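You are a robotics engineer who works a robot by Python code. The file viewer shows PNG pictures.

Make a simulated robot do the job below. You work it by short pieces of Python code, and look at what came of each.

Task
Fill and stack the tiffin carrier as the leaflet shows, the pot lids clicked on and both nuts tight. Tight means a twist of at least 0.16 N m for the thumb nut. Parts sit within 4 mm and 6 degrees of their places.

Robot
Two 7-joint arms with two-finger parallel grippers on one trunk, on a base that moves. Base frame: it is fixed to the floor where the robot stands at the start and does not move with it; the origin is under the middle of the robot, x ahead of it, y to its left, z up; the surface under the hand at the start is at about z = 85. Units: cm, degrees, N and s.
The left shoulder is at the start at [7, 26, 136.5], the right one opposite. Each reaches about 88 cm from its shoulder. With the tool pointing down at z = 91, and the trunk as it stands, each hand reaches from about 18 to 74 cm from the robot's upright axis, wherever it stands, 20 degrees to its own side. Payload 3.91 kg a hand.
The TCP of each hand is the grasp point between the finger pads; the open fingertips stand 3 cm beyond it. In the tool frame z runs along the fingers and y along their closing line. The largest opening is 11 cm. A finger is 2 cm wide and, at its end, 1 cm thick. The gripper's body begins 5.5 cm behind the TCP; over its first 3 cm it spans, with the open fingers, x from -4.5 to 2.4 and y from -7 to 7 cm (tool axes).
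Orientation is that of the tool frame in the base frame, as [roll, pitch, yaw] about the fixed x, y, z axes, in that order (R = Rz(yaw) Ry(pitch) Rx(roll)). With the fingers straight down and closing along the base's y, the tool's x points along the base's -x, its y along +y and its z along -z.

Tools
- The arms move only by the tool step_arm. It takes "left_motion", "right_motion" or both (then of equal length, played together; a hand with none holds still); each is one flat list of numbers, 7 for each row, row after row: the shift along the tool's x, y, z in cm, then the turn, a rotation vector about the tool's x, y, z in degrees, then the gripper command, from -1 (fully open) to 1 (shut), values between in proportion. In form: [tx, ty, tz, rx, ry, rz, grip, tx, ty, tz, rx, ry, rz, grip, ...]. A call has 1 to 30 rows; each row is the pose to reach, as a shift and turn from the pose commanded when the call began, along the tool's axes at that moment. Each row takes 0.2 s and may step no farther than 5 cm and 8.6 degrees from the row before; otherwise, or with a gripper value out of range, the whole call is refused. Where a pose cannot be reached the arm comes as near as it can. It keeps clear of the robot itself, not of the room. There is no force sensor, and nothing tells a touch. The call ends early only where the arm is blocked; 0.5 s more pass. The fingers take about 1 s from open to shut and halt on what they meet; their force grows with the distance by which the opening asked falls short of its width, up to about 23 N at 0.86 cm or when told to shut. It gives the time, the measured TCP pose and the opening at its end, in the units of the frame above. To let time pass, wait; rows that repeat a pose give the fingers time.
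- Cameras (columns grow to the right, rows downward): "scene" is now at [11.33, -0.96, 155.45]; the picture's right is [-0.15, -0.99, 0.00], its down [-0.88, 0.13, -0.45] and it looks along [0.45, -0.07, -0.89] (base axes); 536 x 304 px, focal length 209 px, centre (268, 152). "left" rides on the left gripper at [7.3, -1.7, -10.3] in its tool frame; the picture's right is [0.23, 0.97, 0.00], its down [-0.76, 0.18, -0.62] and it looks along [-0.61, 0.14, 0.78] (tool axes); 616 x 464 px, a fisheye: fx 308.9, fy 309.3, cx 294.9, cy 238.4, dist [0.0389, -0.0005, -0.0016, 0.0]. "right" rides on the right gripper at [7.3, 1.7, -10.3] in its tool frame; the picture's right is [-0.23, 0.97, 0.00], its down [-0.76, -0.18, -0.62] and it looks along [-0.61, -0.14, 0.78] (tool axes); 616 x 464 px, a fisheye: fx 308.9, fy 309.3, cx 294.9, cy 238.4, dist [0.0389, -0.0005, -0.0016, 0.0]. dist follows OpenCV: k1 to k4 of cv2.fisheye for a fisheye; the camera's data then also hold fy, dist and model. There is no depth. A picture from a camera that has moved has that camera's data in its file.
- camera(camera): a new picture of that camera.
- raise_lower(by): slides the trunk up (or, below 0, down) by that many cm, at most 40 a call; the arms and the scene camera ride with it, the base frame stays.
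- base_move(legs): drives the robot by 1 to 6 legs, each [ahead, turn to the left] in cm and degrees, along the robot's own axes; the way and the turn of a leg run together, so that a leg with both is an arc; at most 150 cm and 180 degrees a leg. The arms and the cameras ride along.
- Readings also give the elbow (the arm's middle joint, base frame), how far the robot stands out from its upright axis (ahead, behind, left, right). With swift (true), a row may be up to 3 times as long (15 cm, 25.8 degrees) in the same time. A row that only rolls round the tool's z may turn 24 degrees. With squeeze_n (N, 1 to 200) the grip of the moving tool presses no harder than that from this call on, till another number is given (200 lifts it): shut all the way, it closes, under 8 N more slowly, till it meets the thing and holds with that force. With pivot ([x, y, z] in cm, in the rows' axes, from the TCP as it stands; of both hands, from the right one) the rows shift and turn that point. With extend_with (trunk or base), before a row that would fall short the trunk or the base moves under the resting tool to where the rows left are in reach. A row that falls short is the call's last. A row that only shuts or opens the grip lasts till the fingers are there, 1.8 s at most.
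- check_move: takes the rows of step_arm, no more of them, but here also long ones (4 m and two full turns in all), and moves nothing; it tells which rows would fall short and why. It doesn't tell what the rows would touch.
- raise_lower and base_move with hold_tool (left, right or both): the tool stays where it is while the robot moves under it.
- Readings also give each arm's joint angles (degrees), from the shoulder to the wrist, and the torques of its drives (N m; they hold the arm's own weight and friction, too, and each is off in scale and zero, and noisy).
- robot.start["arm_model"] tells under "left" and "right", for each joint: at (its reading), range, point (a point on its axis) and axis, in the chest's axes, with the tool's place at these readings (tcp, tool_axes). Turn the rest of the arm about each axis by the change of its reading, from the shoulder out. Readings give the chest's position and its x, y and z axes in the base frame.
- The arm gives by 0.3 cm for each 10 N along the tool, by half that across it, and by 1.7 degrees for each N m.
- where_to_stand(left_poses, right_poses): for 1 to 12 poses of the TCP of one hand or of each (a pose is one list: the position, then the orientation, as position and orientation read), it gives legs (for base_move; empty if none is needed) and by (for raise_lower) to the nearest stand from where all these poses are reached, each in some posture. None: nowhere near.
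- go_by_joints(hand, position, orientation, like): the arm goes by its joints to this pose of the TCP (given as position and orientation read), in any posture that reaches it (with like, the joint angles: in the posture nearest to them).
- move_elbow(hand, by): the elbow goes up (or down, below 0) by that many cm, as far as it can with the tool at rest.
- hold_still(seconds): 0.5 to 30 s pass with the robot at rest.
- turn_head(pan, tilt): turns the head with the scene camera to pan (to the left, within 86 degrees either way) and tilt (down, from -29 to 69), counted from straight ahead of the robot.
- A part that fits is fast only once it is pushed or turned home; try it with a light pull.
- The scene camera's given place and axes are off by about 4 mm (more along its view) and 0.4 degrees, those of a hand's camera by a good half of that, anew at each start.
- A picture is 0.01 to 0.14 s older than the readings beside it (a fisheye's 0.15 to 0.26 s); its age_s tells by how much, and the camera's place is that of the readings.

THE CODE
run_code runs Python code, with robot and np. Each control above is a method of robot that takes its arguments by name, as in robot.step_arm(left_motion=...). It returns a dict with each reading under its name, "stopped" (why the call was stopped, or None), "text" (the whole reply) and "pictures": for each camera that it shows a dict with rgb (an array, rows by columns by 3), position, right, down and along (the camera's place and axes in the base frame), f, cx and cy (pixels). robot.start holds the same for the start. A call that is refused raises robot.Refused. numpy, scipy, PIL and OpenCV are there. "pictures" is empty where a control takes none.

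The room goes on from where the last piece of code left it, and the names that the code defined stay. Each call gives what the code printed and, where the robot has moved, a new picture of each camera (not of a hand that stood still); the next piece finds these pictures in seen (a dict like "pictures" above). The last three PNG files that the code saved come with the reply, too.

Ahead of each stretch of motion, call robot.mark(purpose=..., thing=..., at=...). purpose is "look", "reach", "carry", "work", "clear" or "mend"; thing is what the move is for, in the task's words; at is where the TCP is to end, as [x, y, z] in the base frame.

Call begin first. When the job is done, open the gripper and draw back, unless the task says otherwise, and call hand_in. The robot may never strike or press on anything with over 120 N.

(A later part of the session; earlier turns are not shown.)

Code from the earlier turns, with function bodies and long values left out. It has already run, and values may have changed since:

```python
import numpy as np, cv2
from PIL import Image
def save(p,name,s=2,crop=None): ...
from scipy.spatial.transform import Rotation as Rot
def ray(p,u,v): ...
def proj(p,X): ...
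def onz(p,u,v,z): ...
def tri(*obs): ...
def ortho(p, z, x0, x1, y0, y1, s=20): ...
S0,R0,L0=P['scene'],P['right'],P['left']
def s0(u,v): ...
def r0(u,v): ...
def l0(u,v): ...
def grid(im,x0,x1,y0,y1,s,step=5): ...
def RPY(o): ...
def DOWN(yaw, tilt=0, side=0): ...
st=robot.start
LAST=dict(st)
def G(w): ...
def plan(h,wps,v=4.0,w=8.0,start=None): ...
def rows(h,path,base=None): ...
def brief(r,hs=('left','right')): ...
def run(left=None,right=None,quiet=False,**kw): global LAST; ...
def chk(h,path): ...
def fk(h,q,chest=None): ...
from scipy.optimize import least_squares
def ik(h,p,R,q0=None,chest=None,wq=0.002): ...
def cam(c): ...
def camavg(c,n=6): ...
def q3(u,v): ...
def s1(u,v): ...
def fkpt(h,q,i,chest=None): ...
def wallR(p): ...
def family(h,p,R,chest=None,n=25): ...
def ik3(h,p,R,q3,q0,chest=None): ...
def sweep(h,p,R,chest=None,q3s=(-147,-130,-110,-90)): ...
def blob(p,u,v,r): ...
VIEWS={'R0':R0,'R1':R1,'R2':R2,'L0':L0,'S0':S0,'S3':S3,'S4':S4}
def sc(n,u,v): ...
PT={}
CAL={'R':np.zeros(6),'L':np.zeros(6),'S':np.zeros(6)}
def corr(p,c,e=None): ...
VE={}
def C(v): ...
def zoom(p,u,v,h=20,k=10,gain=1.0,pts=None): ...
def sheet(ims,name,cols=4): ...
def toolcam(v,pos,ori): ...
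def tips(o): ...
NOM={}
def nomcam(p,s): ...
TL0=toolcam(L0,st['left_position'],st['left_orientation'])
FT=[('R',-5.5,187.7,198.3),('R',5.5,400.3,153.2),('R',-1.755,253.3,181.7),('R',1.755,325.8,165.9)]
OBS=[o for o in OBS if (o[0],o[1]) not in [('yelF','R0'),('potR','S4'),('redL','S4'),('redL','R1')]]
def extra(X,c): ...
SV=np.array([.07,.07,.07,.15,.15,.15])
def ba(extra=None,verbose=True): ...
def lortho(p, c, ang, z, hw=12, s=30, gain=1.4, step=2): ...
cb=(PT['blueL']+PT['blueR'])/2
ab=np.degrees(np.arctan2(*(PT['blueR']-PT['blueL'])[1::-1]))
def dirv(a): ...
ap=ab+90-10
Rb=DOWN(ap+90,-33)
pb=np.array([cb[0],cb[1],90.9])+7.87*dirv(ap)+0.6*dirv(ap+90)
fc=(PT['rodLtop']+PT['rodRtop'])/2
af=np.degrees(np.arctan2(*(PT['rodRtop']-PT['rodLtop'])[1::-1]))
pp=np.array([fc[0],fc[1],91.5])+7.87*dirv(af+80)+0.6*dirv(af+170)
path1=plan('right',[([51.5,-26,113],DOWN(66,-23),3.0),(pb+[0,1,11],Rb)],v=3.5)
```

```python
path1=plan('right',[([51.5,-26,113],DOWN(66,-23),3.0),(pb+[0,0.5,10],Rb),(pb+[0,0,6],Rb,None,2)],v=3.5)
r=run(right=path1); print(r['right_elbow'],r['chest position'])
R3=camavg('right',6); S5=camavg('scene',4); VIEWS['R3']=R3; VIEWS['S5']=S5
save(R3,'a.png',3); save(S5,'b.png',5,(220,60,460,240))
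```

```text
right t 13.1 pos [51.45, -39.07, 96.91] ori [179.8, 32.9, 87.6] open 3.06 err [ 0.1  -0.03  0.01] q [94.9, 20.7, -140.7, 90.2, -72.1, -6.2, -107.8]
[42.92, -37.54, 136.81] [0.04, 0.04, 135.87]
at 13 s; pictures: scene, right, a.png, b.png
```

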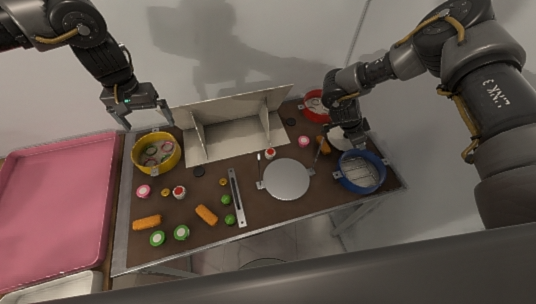

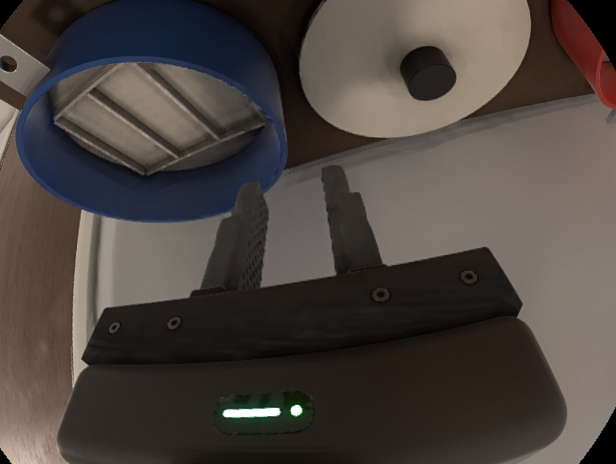

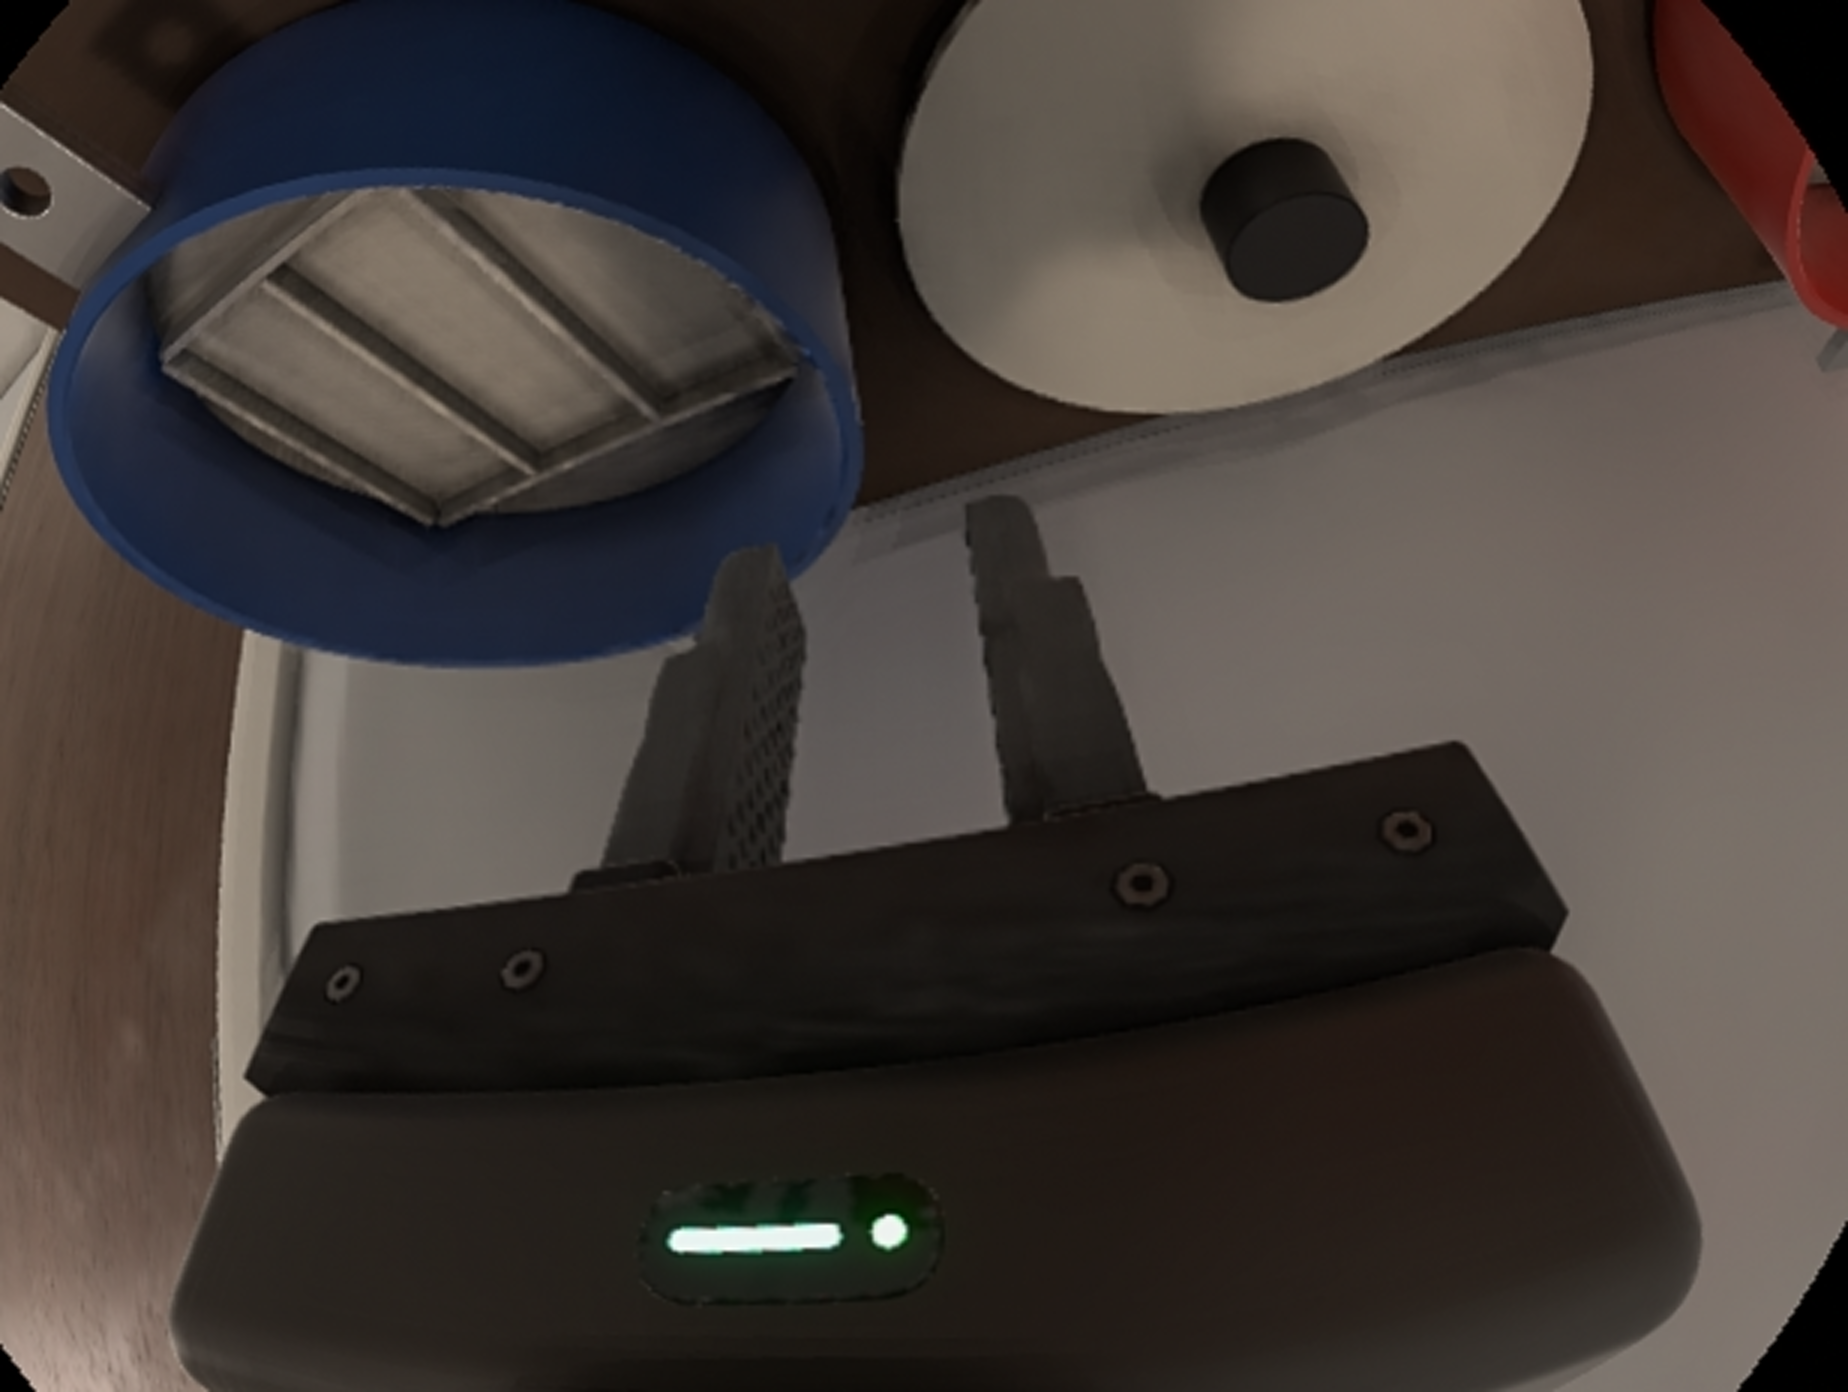

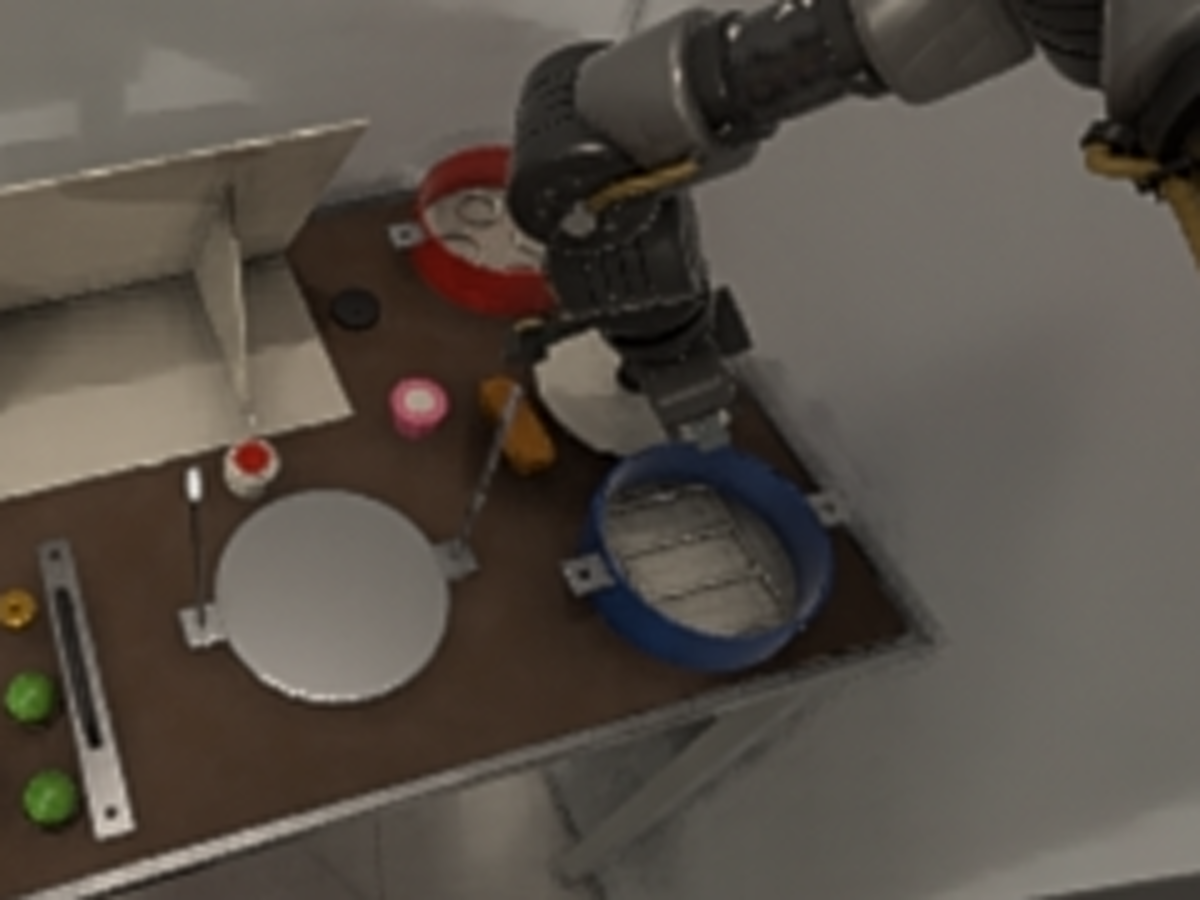

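```python
from scipy.ndimage import map_coordinates, gaussian_filter1d
def circ(c,r,n=None,N=90,a0=0,a1=360):
    t=np.radians(np.linspace(a0,a1,N,endpoint=False)); Pn=np.stack([np.cos(t),np.sin(t),0*t],1)*r
    if n is not None: Pn=n.apply(Pn)
    return np.asarray(c)+Pn
def edges(p,X,Xo,chan,w=3.0,sign=-1,minc=3):
    """X model pts, Xo slightly outward pts; chan: 2D float image; finds strongest step (sign -1: falls outward)"""
    uv=proj(p,X); t=np.gradient(uv,axis=0); nrm=np.stack([t[:,1],-t[:,0]],1); nrm/=np.linalg.norm(nrm,axis=1)[:,None]
    nrm*=np.sign(((proj(p,Xo)-uv)*nrm).sum(1))[:,None]
    s=np.arange(-w-1,w+1.01,.1); out=[]
    for i,(a,b) in enumerate(zip(uv,nrm)):
        if not(2<a[0]<chan.shape[1]-3 and 2<a[1]<chan.shape[0]-3): continue
        tt=np.array([-b[1],b[0]])
        pr=np.mean([map_coordinates(chan,[a[1]+s*b[1]+k*tt[1],a[0]+s*b[0]+k*tt[0]],order=1,mode='nearest') for k in(-1,0,1)],0)
        g=gaussian_filter1d(pr,6,order=1,mode='nearest')*10; g=g*sign if sign else abs(g); g[:10]=0; g[-10:]=0; j=g.argmax()
        if g[j]>minc and 10<j<len(s)-11: out.append((i,a+s[j]*b,b))
    return out
def fitcirc(views,c,r,chanf,free=(0,1),w=3,sign=-1,arcs=None,minc=3,N=90,tilt=(0,0),show=None):
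    x=np.r_[c,r,tilt].astype(float); free=list(free)
    def pts(x,arc,dr=0): return circ(x[:3],x[3]+dr,Rot.from_rotvec(np.radians([x[4],x[5],0])),N,*arc)
    for it in range(3):
        E=[]
        for k,p in enumerate(views):
            ch=chanf(p['rgb'].astype(float))
            for arc in (arcs[k] if arcs else [(0,360)]):
                e=edges(p,pts(x,arc),pts(x,arc,.1),ch,w if it==0 else min(w,2),sign,minc)
                if e: E.append((p,arc,np.array([a[0] for a in e]),np.array([a[1] for a in e]),np.array([a[2] for a in e])))
        def f(y):
            z=x.copy(); z[free]=y
            return np.concatenate([((proj(p,pts(z,arc)[i])-q)*n).sum(1) for p,arc,i,q,n in E])
        s=least_squares(f,x[free],loss='cauchy',f_scale=.4); x[free]=s.x
    res=s.fun
    if show:
        ims=[]
        for p in views:
            uv=proj(p,pts(x,(0,360))); m=uv.mean(0); h=int(np.abs(uv-m).max()+8)
            q=np.vstack([e[3] for e in E if e[0] is p]); im=zoom(p,*m,h=h,k=max(2,300//h),gain=1.5,pts=q); ims.append(cv2.resize(im,(600,600)))
        sheet(ims,show,min(3,len(ims)))
    return x.round(3),(len(res),round(float(np.median(abs(res))),2),round(float(np.mean(abs(res)<.6)),2))
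blue=lambda im: im[...,2]-im[...,0]
gray=lambda im: im.mean(-1)
def over(p,Xs,name,k=3,gain=1.3):
    im=np.clip(cv2.resize(p['rgb'],None,fx=k,fy=k,interpolation=cv2.INTER_CUBIC).astype(float)*gain,0,255).astype(np.uint8)
    for a,b in proj(p,np.vstack(Xs)):
        if np.isfinite(a) and abs(a)<5000 and abs(b)<5000: cv2.circle(im,(int((a+.5)*k),int((b+.5)*k)),2,(0,255,0),-1)
    Image.fromarray(im).save(name)
def T(c,ang,pts): 
    pts=np.array(pts,float); return np.array([c[0],c[1],0])+pts[:,:1]*dirv(ang)+pts[:,1:2]*dirv(ang+90)+pts[:,2:3]*np.array([0,0,1])
over(C('R3'),[circ([*cb[:2],91.3],8),circ([*cb[:2],85.7],8),circ(PT['blueL'],.43,N=16),T(cb,ab,[[a,b,87] for a in(-4.75,4.75) for b in(-5.85,-1.95,1.95,5.85)])],'a.png')
for v in('R0','R2','R3'):
    print(v,fitcirc([C(v)],[*cb[:2],91.3],8,blue,free=(0,1),arcs=[[(-150,-20)]],w=4))
```

```text
R0 (array([ 43.47 , -39.381,  91.3  ,   8.   ,   0.   ,   0.   ]), (90, 0.1, 1.0))
R2 (array([ 43.518, -39.43 ,  91.3  ,   8.   ,   0.   ,   0.   ]), (90, 0.1, 1.0))
R3 (array([ 43.476, -39.606,  91.3  ,   8.   ,   0.   ,   0.   ]), (75, 0.1, 1.0))
at 13 s; pictures: a.png
```

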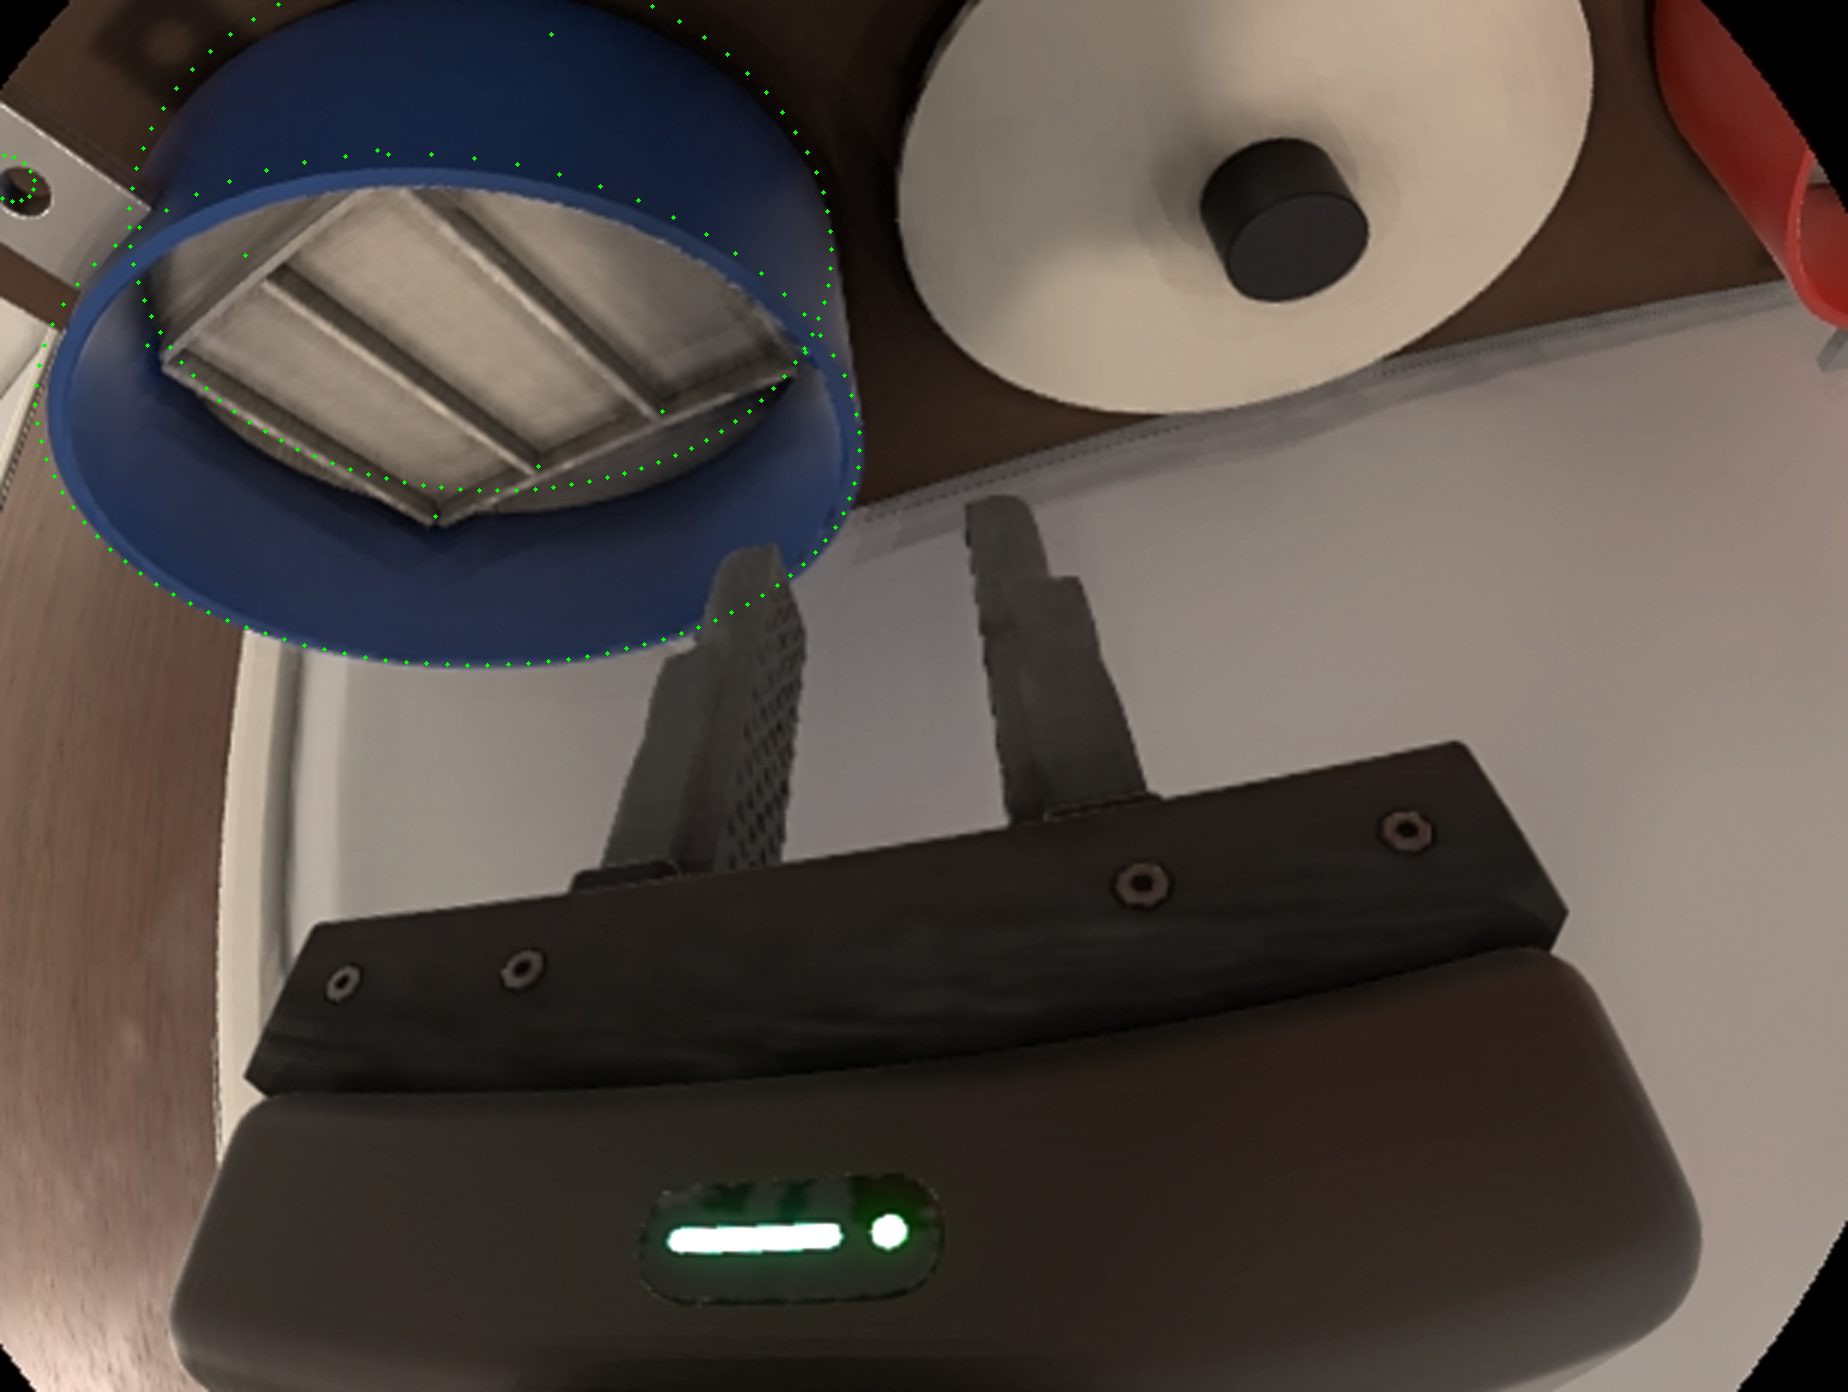

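```python
OBS.append(('blueL','R3',*q3(25.5,191),.5))
for n,uv in dict(R3=(1297,246),R1=(1634,488),R2=(1534,224)).items(): OBS.append(('knob',n,*q3(*uv),.5))
PT['knob']=tri(*[(C(n),u,v) for nm,n,u,v,s in OBS if nm=='knob'])[0]
ba(extra)
cb=(PT['blueL']+PT['blueR'])/2
pb=np.array([cb[0],cb[1],90.8])+7.87*dirv(ap)+0.6*dirv(ap+90); print(pb)
r=run(right=plan('right',[(pb+[0,0,1],Rb,None,2),(pb,Rb,None,1),(pb,Rb,0)]))
R4=camavg('right',4); S6=camavg('scene',6); VIEWS['R4']=R4; VIEWS['S6']=S6; RD4=LAST
over(C('R4'),[circ([*cb[:2],91.3],8),T(cb,ab,[[a,b,87] for a in(-4.75,4.75) for b in(-5.85,-1.95,1.95,5.85)])],'a.png'); save(S6,'b.png',5,(220,60,460,240))
```

```text
R [ 0.06 -0.04 -0.4  -0.11  0.03  0.09] [0.04 0.05 0.06 0.11 0.11 0.12]
L [-0.39 -0.09  0.22 -0.12  0.07 -0.05] [0.18 0.14 0.12 0.18 0.17 0.15]
S [ 0.3   0.24  0.34 -0.36  0.22 -0.03] [0.23 0.28 0.16 0.23 0.18 0.15]
L0 [-0.03 -0.01  0.02 -0.06  0.03 -0.02]
R0 [-0.06 -0.08 -0.01 -0.04 -0.09  0.03]
R1 [ 0.03  0.02 -0.01 -0.04  0.29 -0.29]
R2 [ 0.   -0.01 -0.21  0.1  -0.19  0.43]
R3 [-0.02 -0.06 -0.07  0.11 -0.05 -0.02]
S0 [ 0.01  0.    0.01 -0.01 -0.   -0.02]
S4 [ 0.    0.   -0.   -0.03  0.03  0.02]
res potL S4 [0.15 0.73]
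res green2 R2 [-0.16 -1.21]
res standFR R0 [-0.76  0.01]
res standFR R2 [-0.45 -0.23]
barfar [51.09  7.08 86.03] [0.08 0.09 0.15]
barnear [31.65  4.32 86.03] [0.09 0.09 0.15]
blueL [ 42.08 -29.85  90.52] [0.08 0.07 0.12]
blueR [ 44.84 -49.29  90.55] [0.1  0.11 0.12]
green1 [29.93 29.86 88.47] [0.13 0.16 0.14]
green2 [30.67 22.83 88.47] [0.11 0.14 0.14]
knob [ 60.79 -41.6   88.18] [0.09 0.16 0.18]
nutA [46.74  9.99 87.04] [0.08 0.1  0.14]
nutB [45.39 29.9  87.03] [0.11 0.15 0.14]
pinkL [46.43 36.99 88.44] [0.12 0.17 0.14]
pinkR [ 59.86 -22.74  88.44] [0.07 0.08 0.14]
potL [44.67 24.93 88.34] [0.1  0.14 0.14]
potR [56.26 -8.64 88.35] [0.08 0.07 0.14]
rodLfoot [43.93 -3.19 86.25] [0.06 0.06 0.14]
rodLtop [ 43.93  -3.2  106.86] [0.06 0.06 0.09]
rodRfoot [ 46.73 -22.64  86.25] [0.07 0.06 0.14]
rodRtop [ 46.72 -22.64 106.86] [0.07 0.06 0.09]
standFL [55.09 24.   85.86] [0.11 0.14 0.16]
standFR [ 61.07 -17.77  85.86] [0.09 0.09 0.16]
yelF [71.41 35.61 90.51] [0.13 0.16 0.12]
yelN [51.93 33.11 90.52] [0.11 0.15 0.12]
[ 51.34135585 -39.23013826  90.8       ]
right t 15.0 pos [51.4, -39.33, 90.73] ori [179.9, 32.8, 88.0] open 0.54 err [ 0.06 -0.1  -0.07] q [84.7, 21.3, -135.3, 80.6, -72.5, -12.1, -113.1]
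at 15 s; pictures: scene, right, a.png, b.png
```

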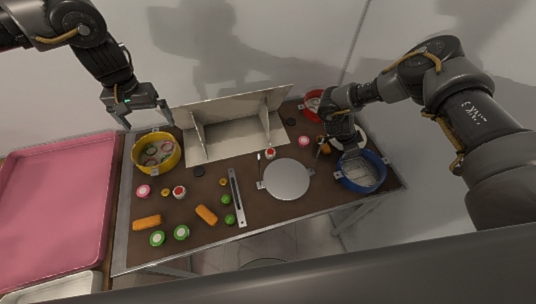

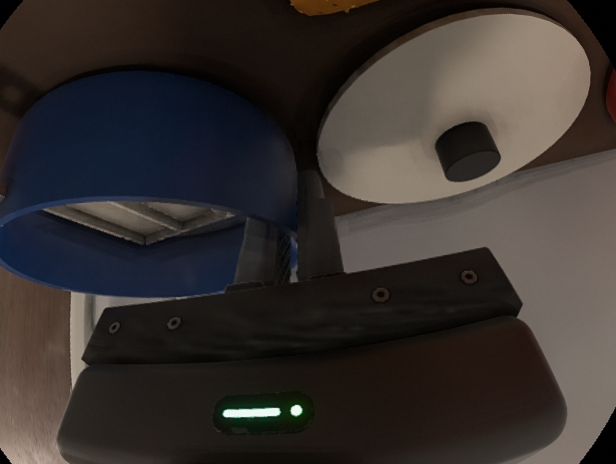

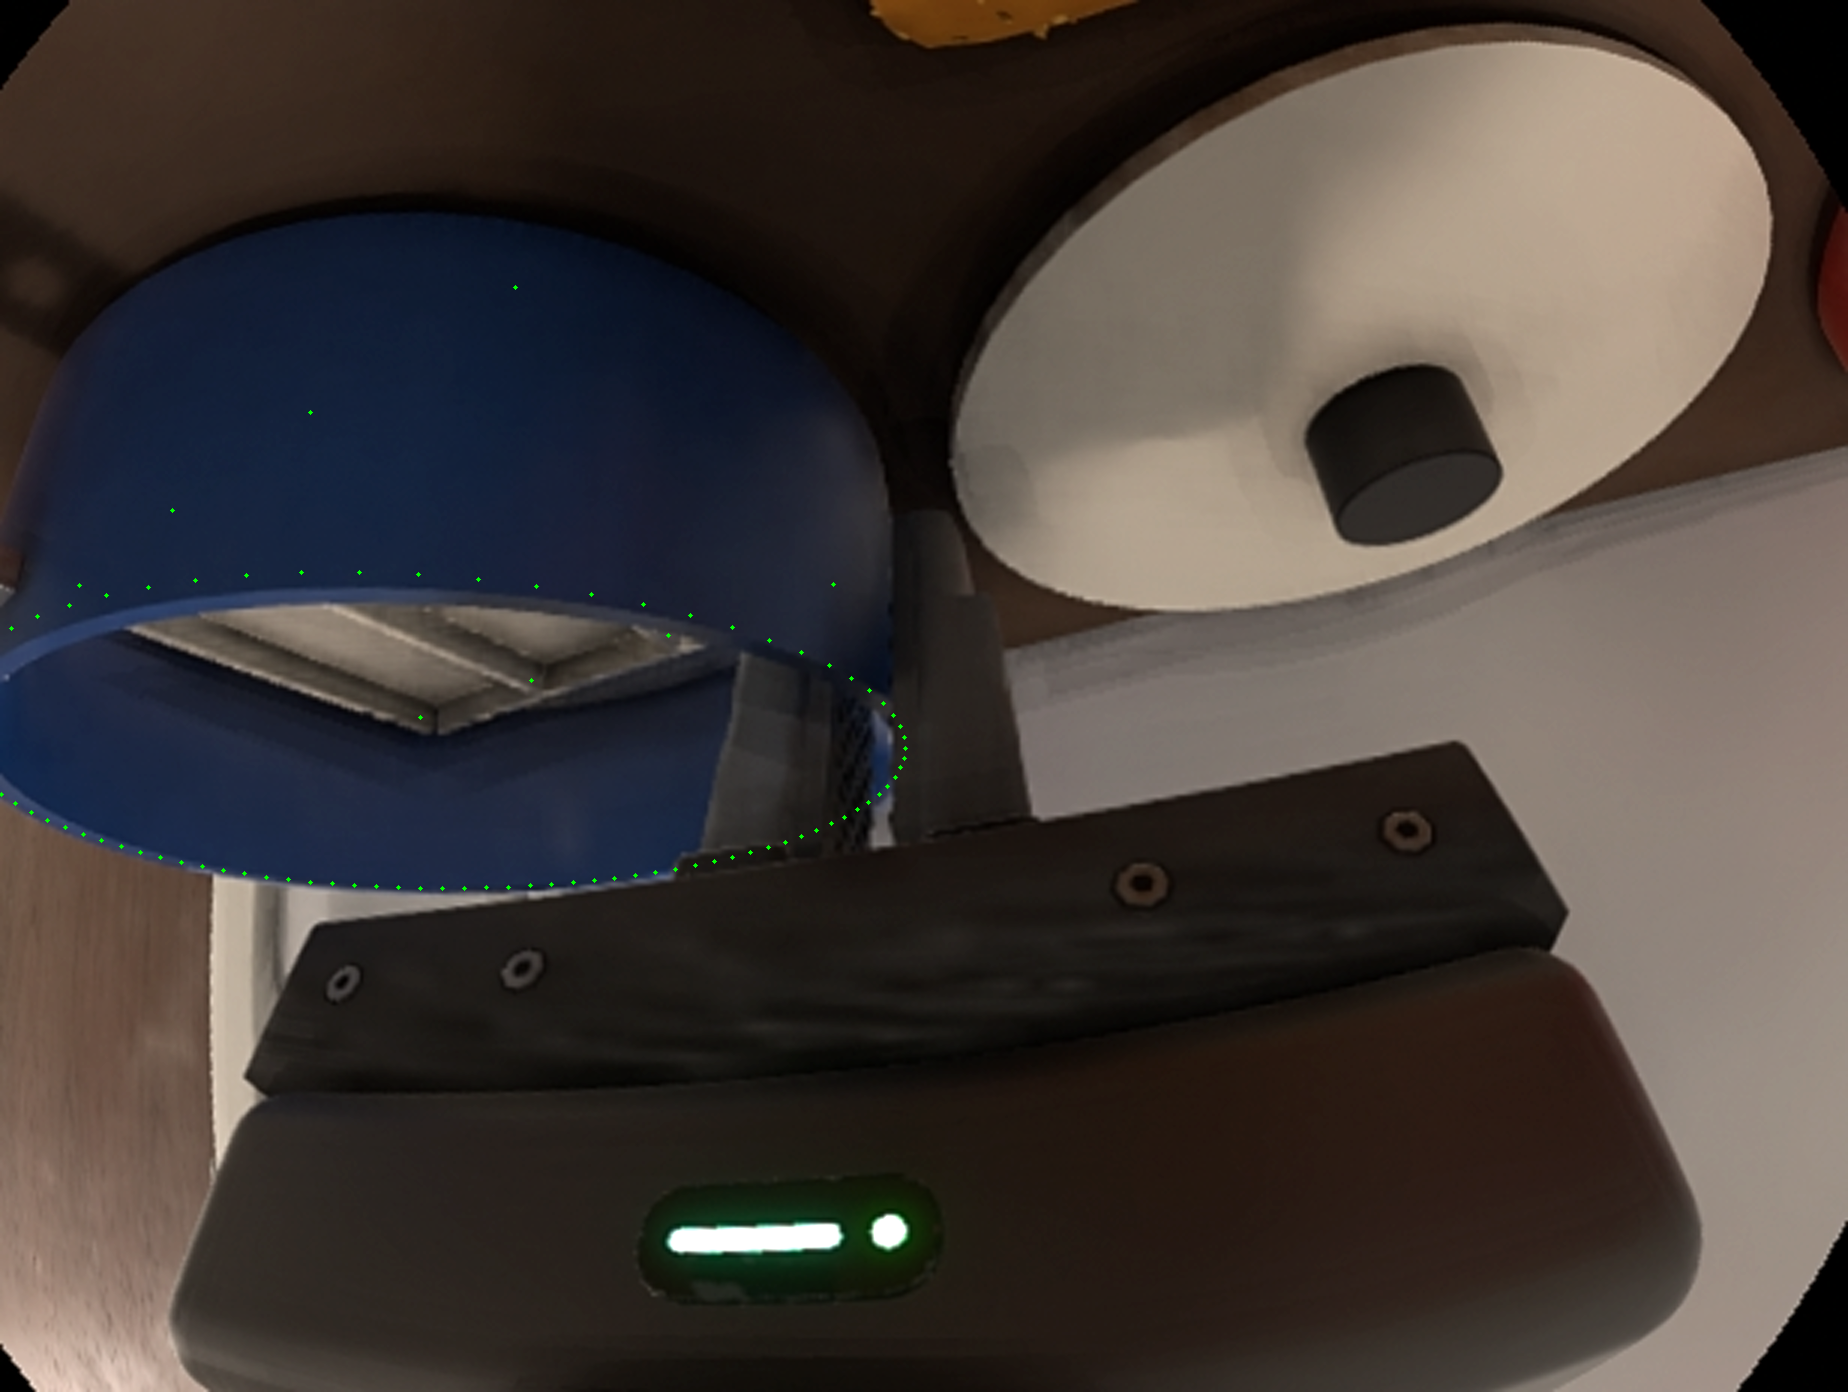

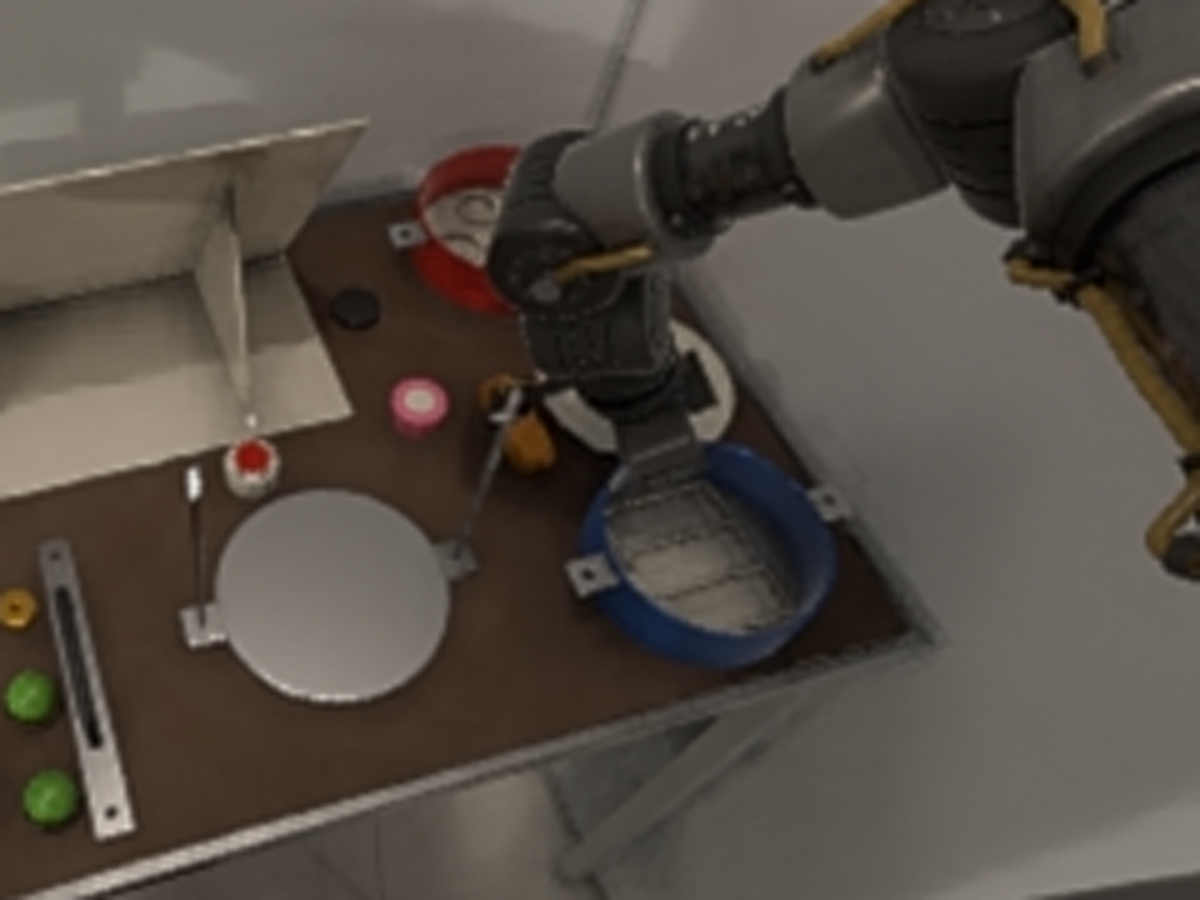

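```python
def sblob(p,X,rad):
    u,v=proj(p,X); return blob(p,u,v,rad*p['f']/np.linalg.norm(X-p['position']))
for v in('S5','S6'):
    p=C(v); a=onz(p,*sblob(p,PT['blueL'],.43),90.53); b=onz(p,*sblob(p,PT['blueR']+([.3,0,0] if v=='S6' else [0,0,0]),.43),90.53); print(v,a.round(2),b.round(2),np.degrees(np.arctan2(*(b-a)[1::-1])))
fc=(PT['rodLtop']+PT['rodRtop'])/2; af=np.degrees(np.arctan2(*(PT['rodRtop']-PT['rodLtop'])[1::-1]))
def Rz(a): return Rot.from_euler('z',a,degrees=True)
dy=-1.4; cb2=cb+[0.15,-0.15,0]
pp=np.r_[fc[:2],0]+Rz(dy).apply(pb-np.r_[cb2[:2],0]); Rp=Rz(dy)*Rb; print(pp)
pr=plan('right',[(pb+[0,.2,1.5],Rb,None,1.5),(pb+[0,2,8],Rb),(pb+[0,3.5,21],Rb),(pb+[0.3,8,23],Rb),([pp[0],pp[1],113.6],Rp)],v=3.5)
pl=plan('left',[([52,25,114],DOWN(172,-3)),([39,10,119],DOWN(125,-28),10.5)],v=2.5)
chk('right',pr); chk('left',pl); print(len(pr),len(pl))
```

```text
S5 [ 42.07 -29.86  90.53] [ 44.83 -49.19  90.53] -81.88627861896086
S6 [ 41.97 -30.07  90.53] [ 45.41 -49.44  90.53] -79.92766739798405
[ 53.07234021 -12.61875823  90.8       ]
every row is in reach
every row is in reach
16 11
at 15 s; pictures: scene
```

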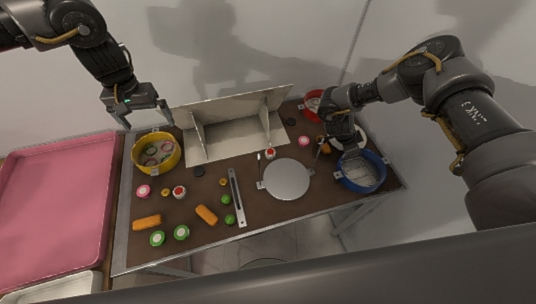

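```python
dy=-1.9; cb2=np.array([43.69,-39.75,0])
pp=np.r_[fc[:2],0]+Rz(dy).apply(pb-cb2); Rp=Rz(dy)*Rb; print(pp)
pr=plan('right',[(pb+[0,.2,1.5],Rb,None,1.5),(pb+[0,2,8],Rb),(pb+[0,3,21],Rb),(pb+[0.3,7,23],Rb),([pp[0],pp[1]-2,113.8],Rp),([pp[0],pp[1],113.4],Rp)],v=3.2)
pl=plan('left',[([52,25,114],DOWN(172,-3)),([39,10,119],DOWN(125,-28),10.5)],v=1.8)
robot.mark(purpose="carry", thing="blue tier", at=[pp[0],pp[1],91.4])
r=run(left=pl,right=pr); print(r['right_elbow'],r['left_elbow'],r['chest position'])
def snap(*names):
    for n in names: VIEWS[n]=camavg({'R':'right','L':'left','S':'scene'}[n[0]],6); RD[n]=LAST
RD={}
snap('R5','L1','S7')
save(VIEWS['L1'],'a.png',3); save(VIEWS['S7'],'b.png',6,(200,60,400,240)); save(VIEWS['R5'],'c.png',2)
```

```text
[ 52.99149415 -12.65064835  90.8       ]
left t 20.0 pos [38.89, 9.86, 118.81] ori [-179.9, 28.1, 124.8] open 10.5 err [-0.11 -0.14 -0.19] q [137.6, 15.3, -140.4, 143.8, -19.1, -17.1, 143.1]
right t 20.0 pos [53.04, -12.48, 113.2] ori [180.0, 32.7, 86.0] open 0.54 err [ 0.05  0.17 -0.2 ] q [114.6, -15.2, -138.3, 81.4, -76.4, 33.3, -96.2]
[40.85, -14.3, 148.56] [33.71, 34.03, 161.61] [-0.0, -0.08, 135.74]
at 20 s; pictures: scene, right, left, a.png, b.png, c.png
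```

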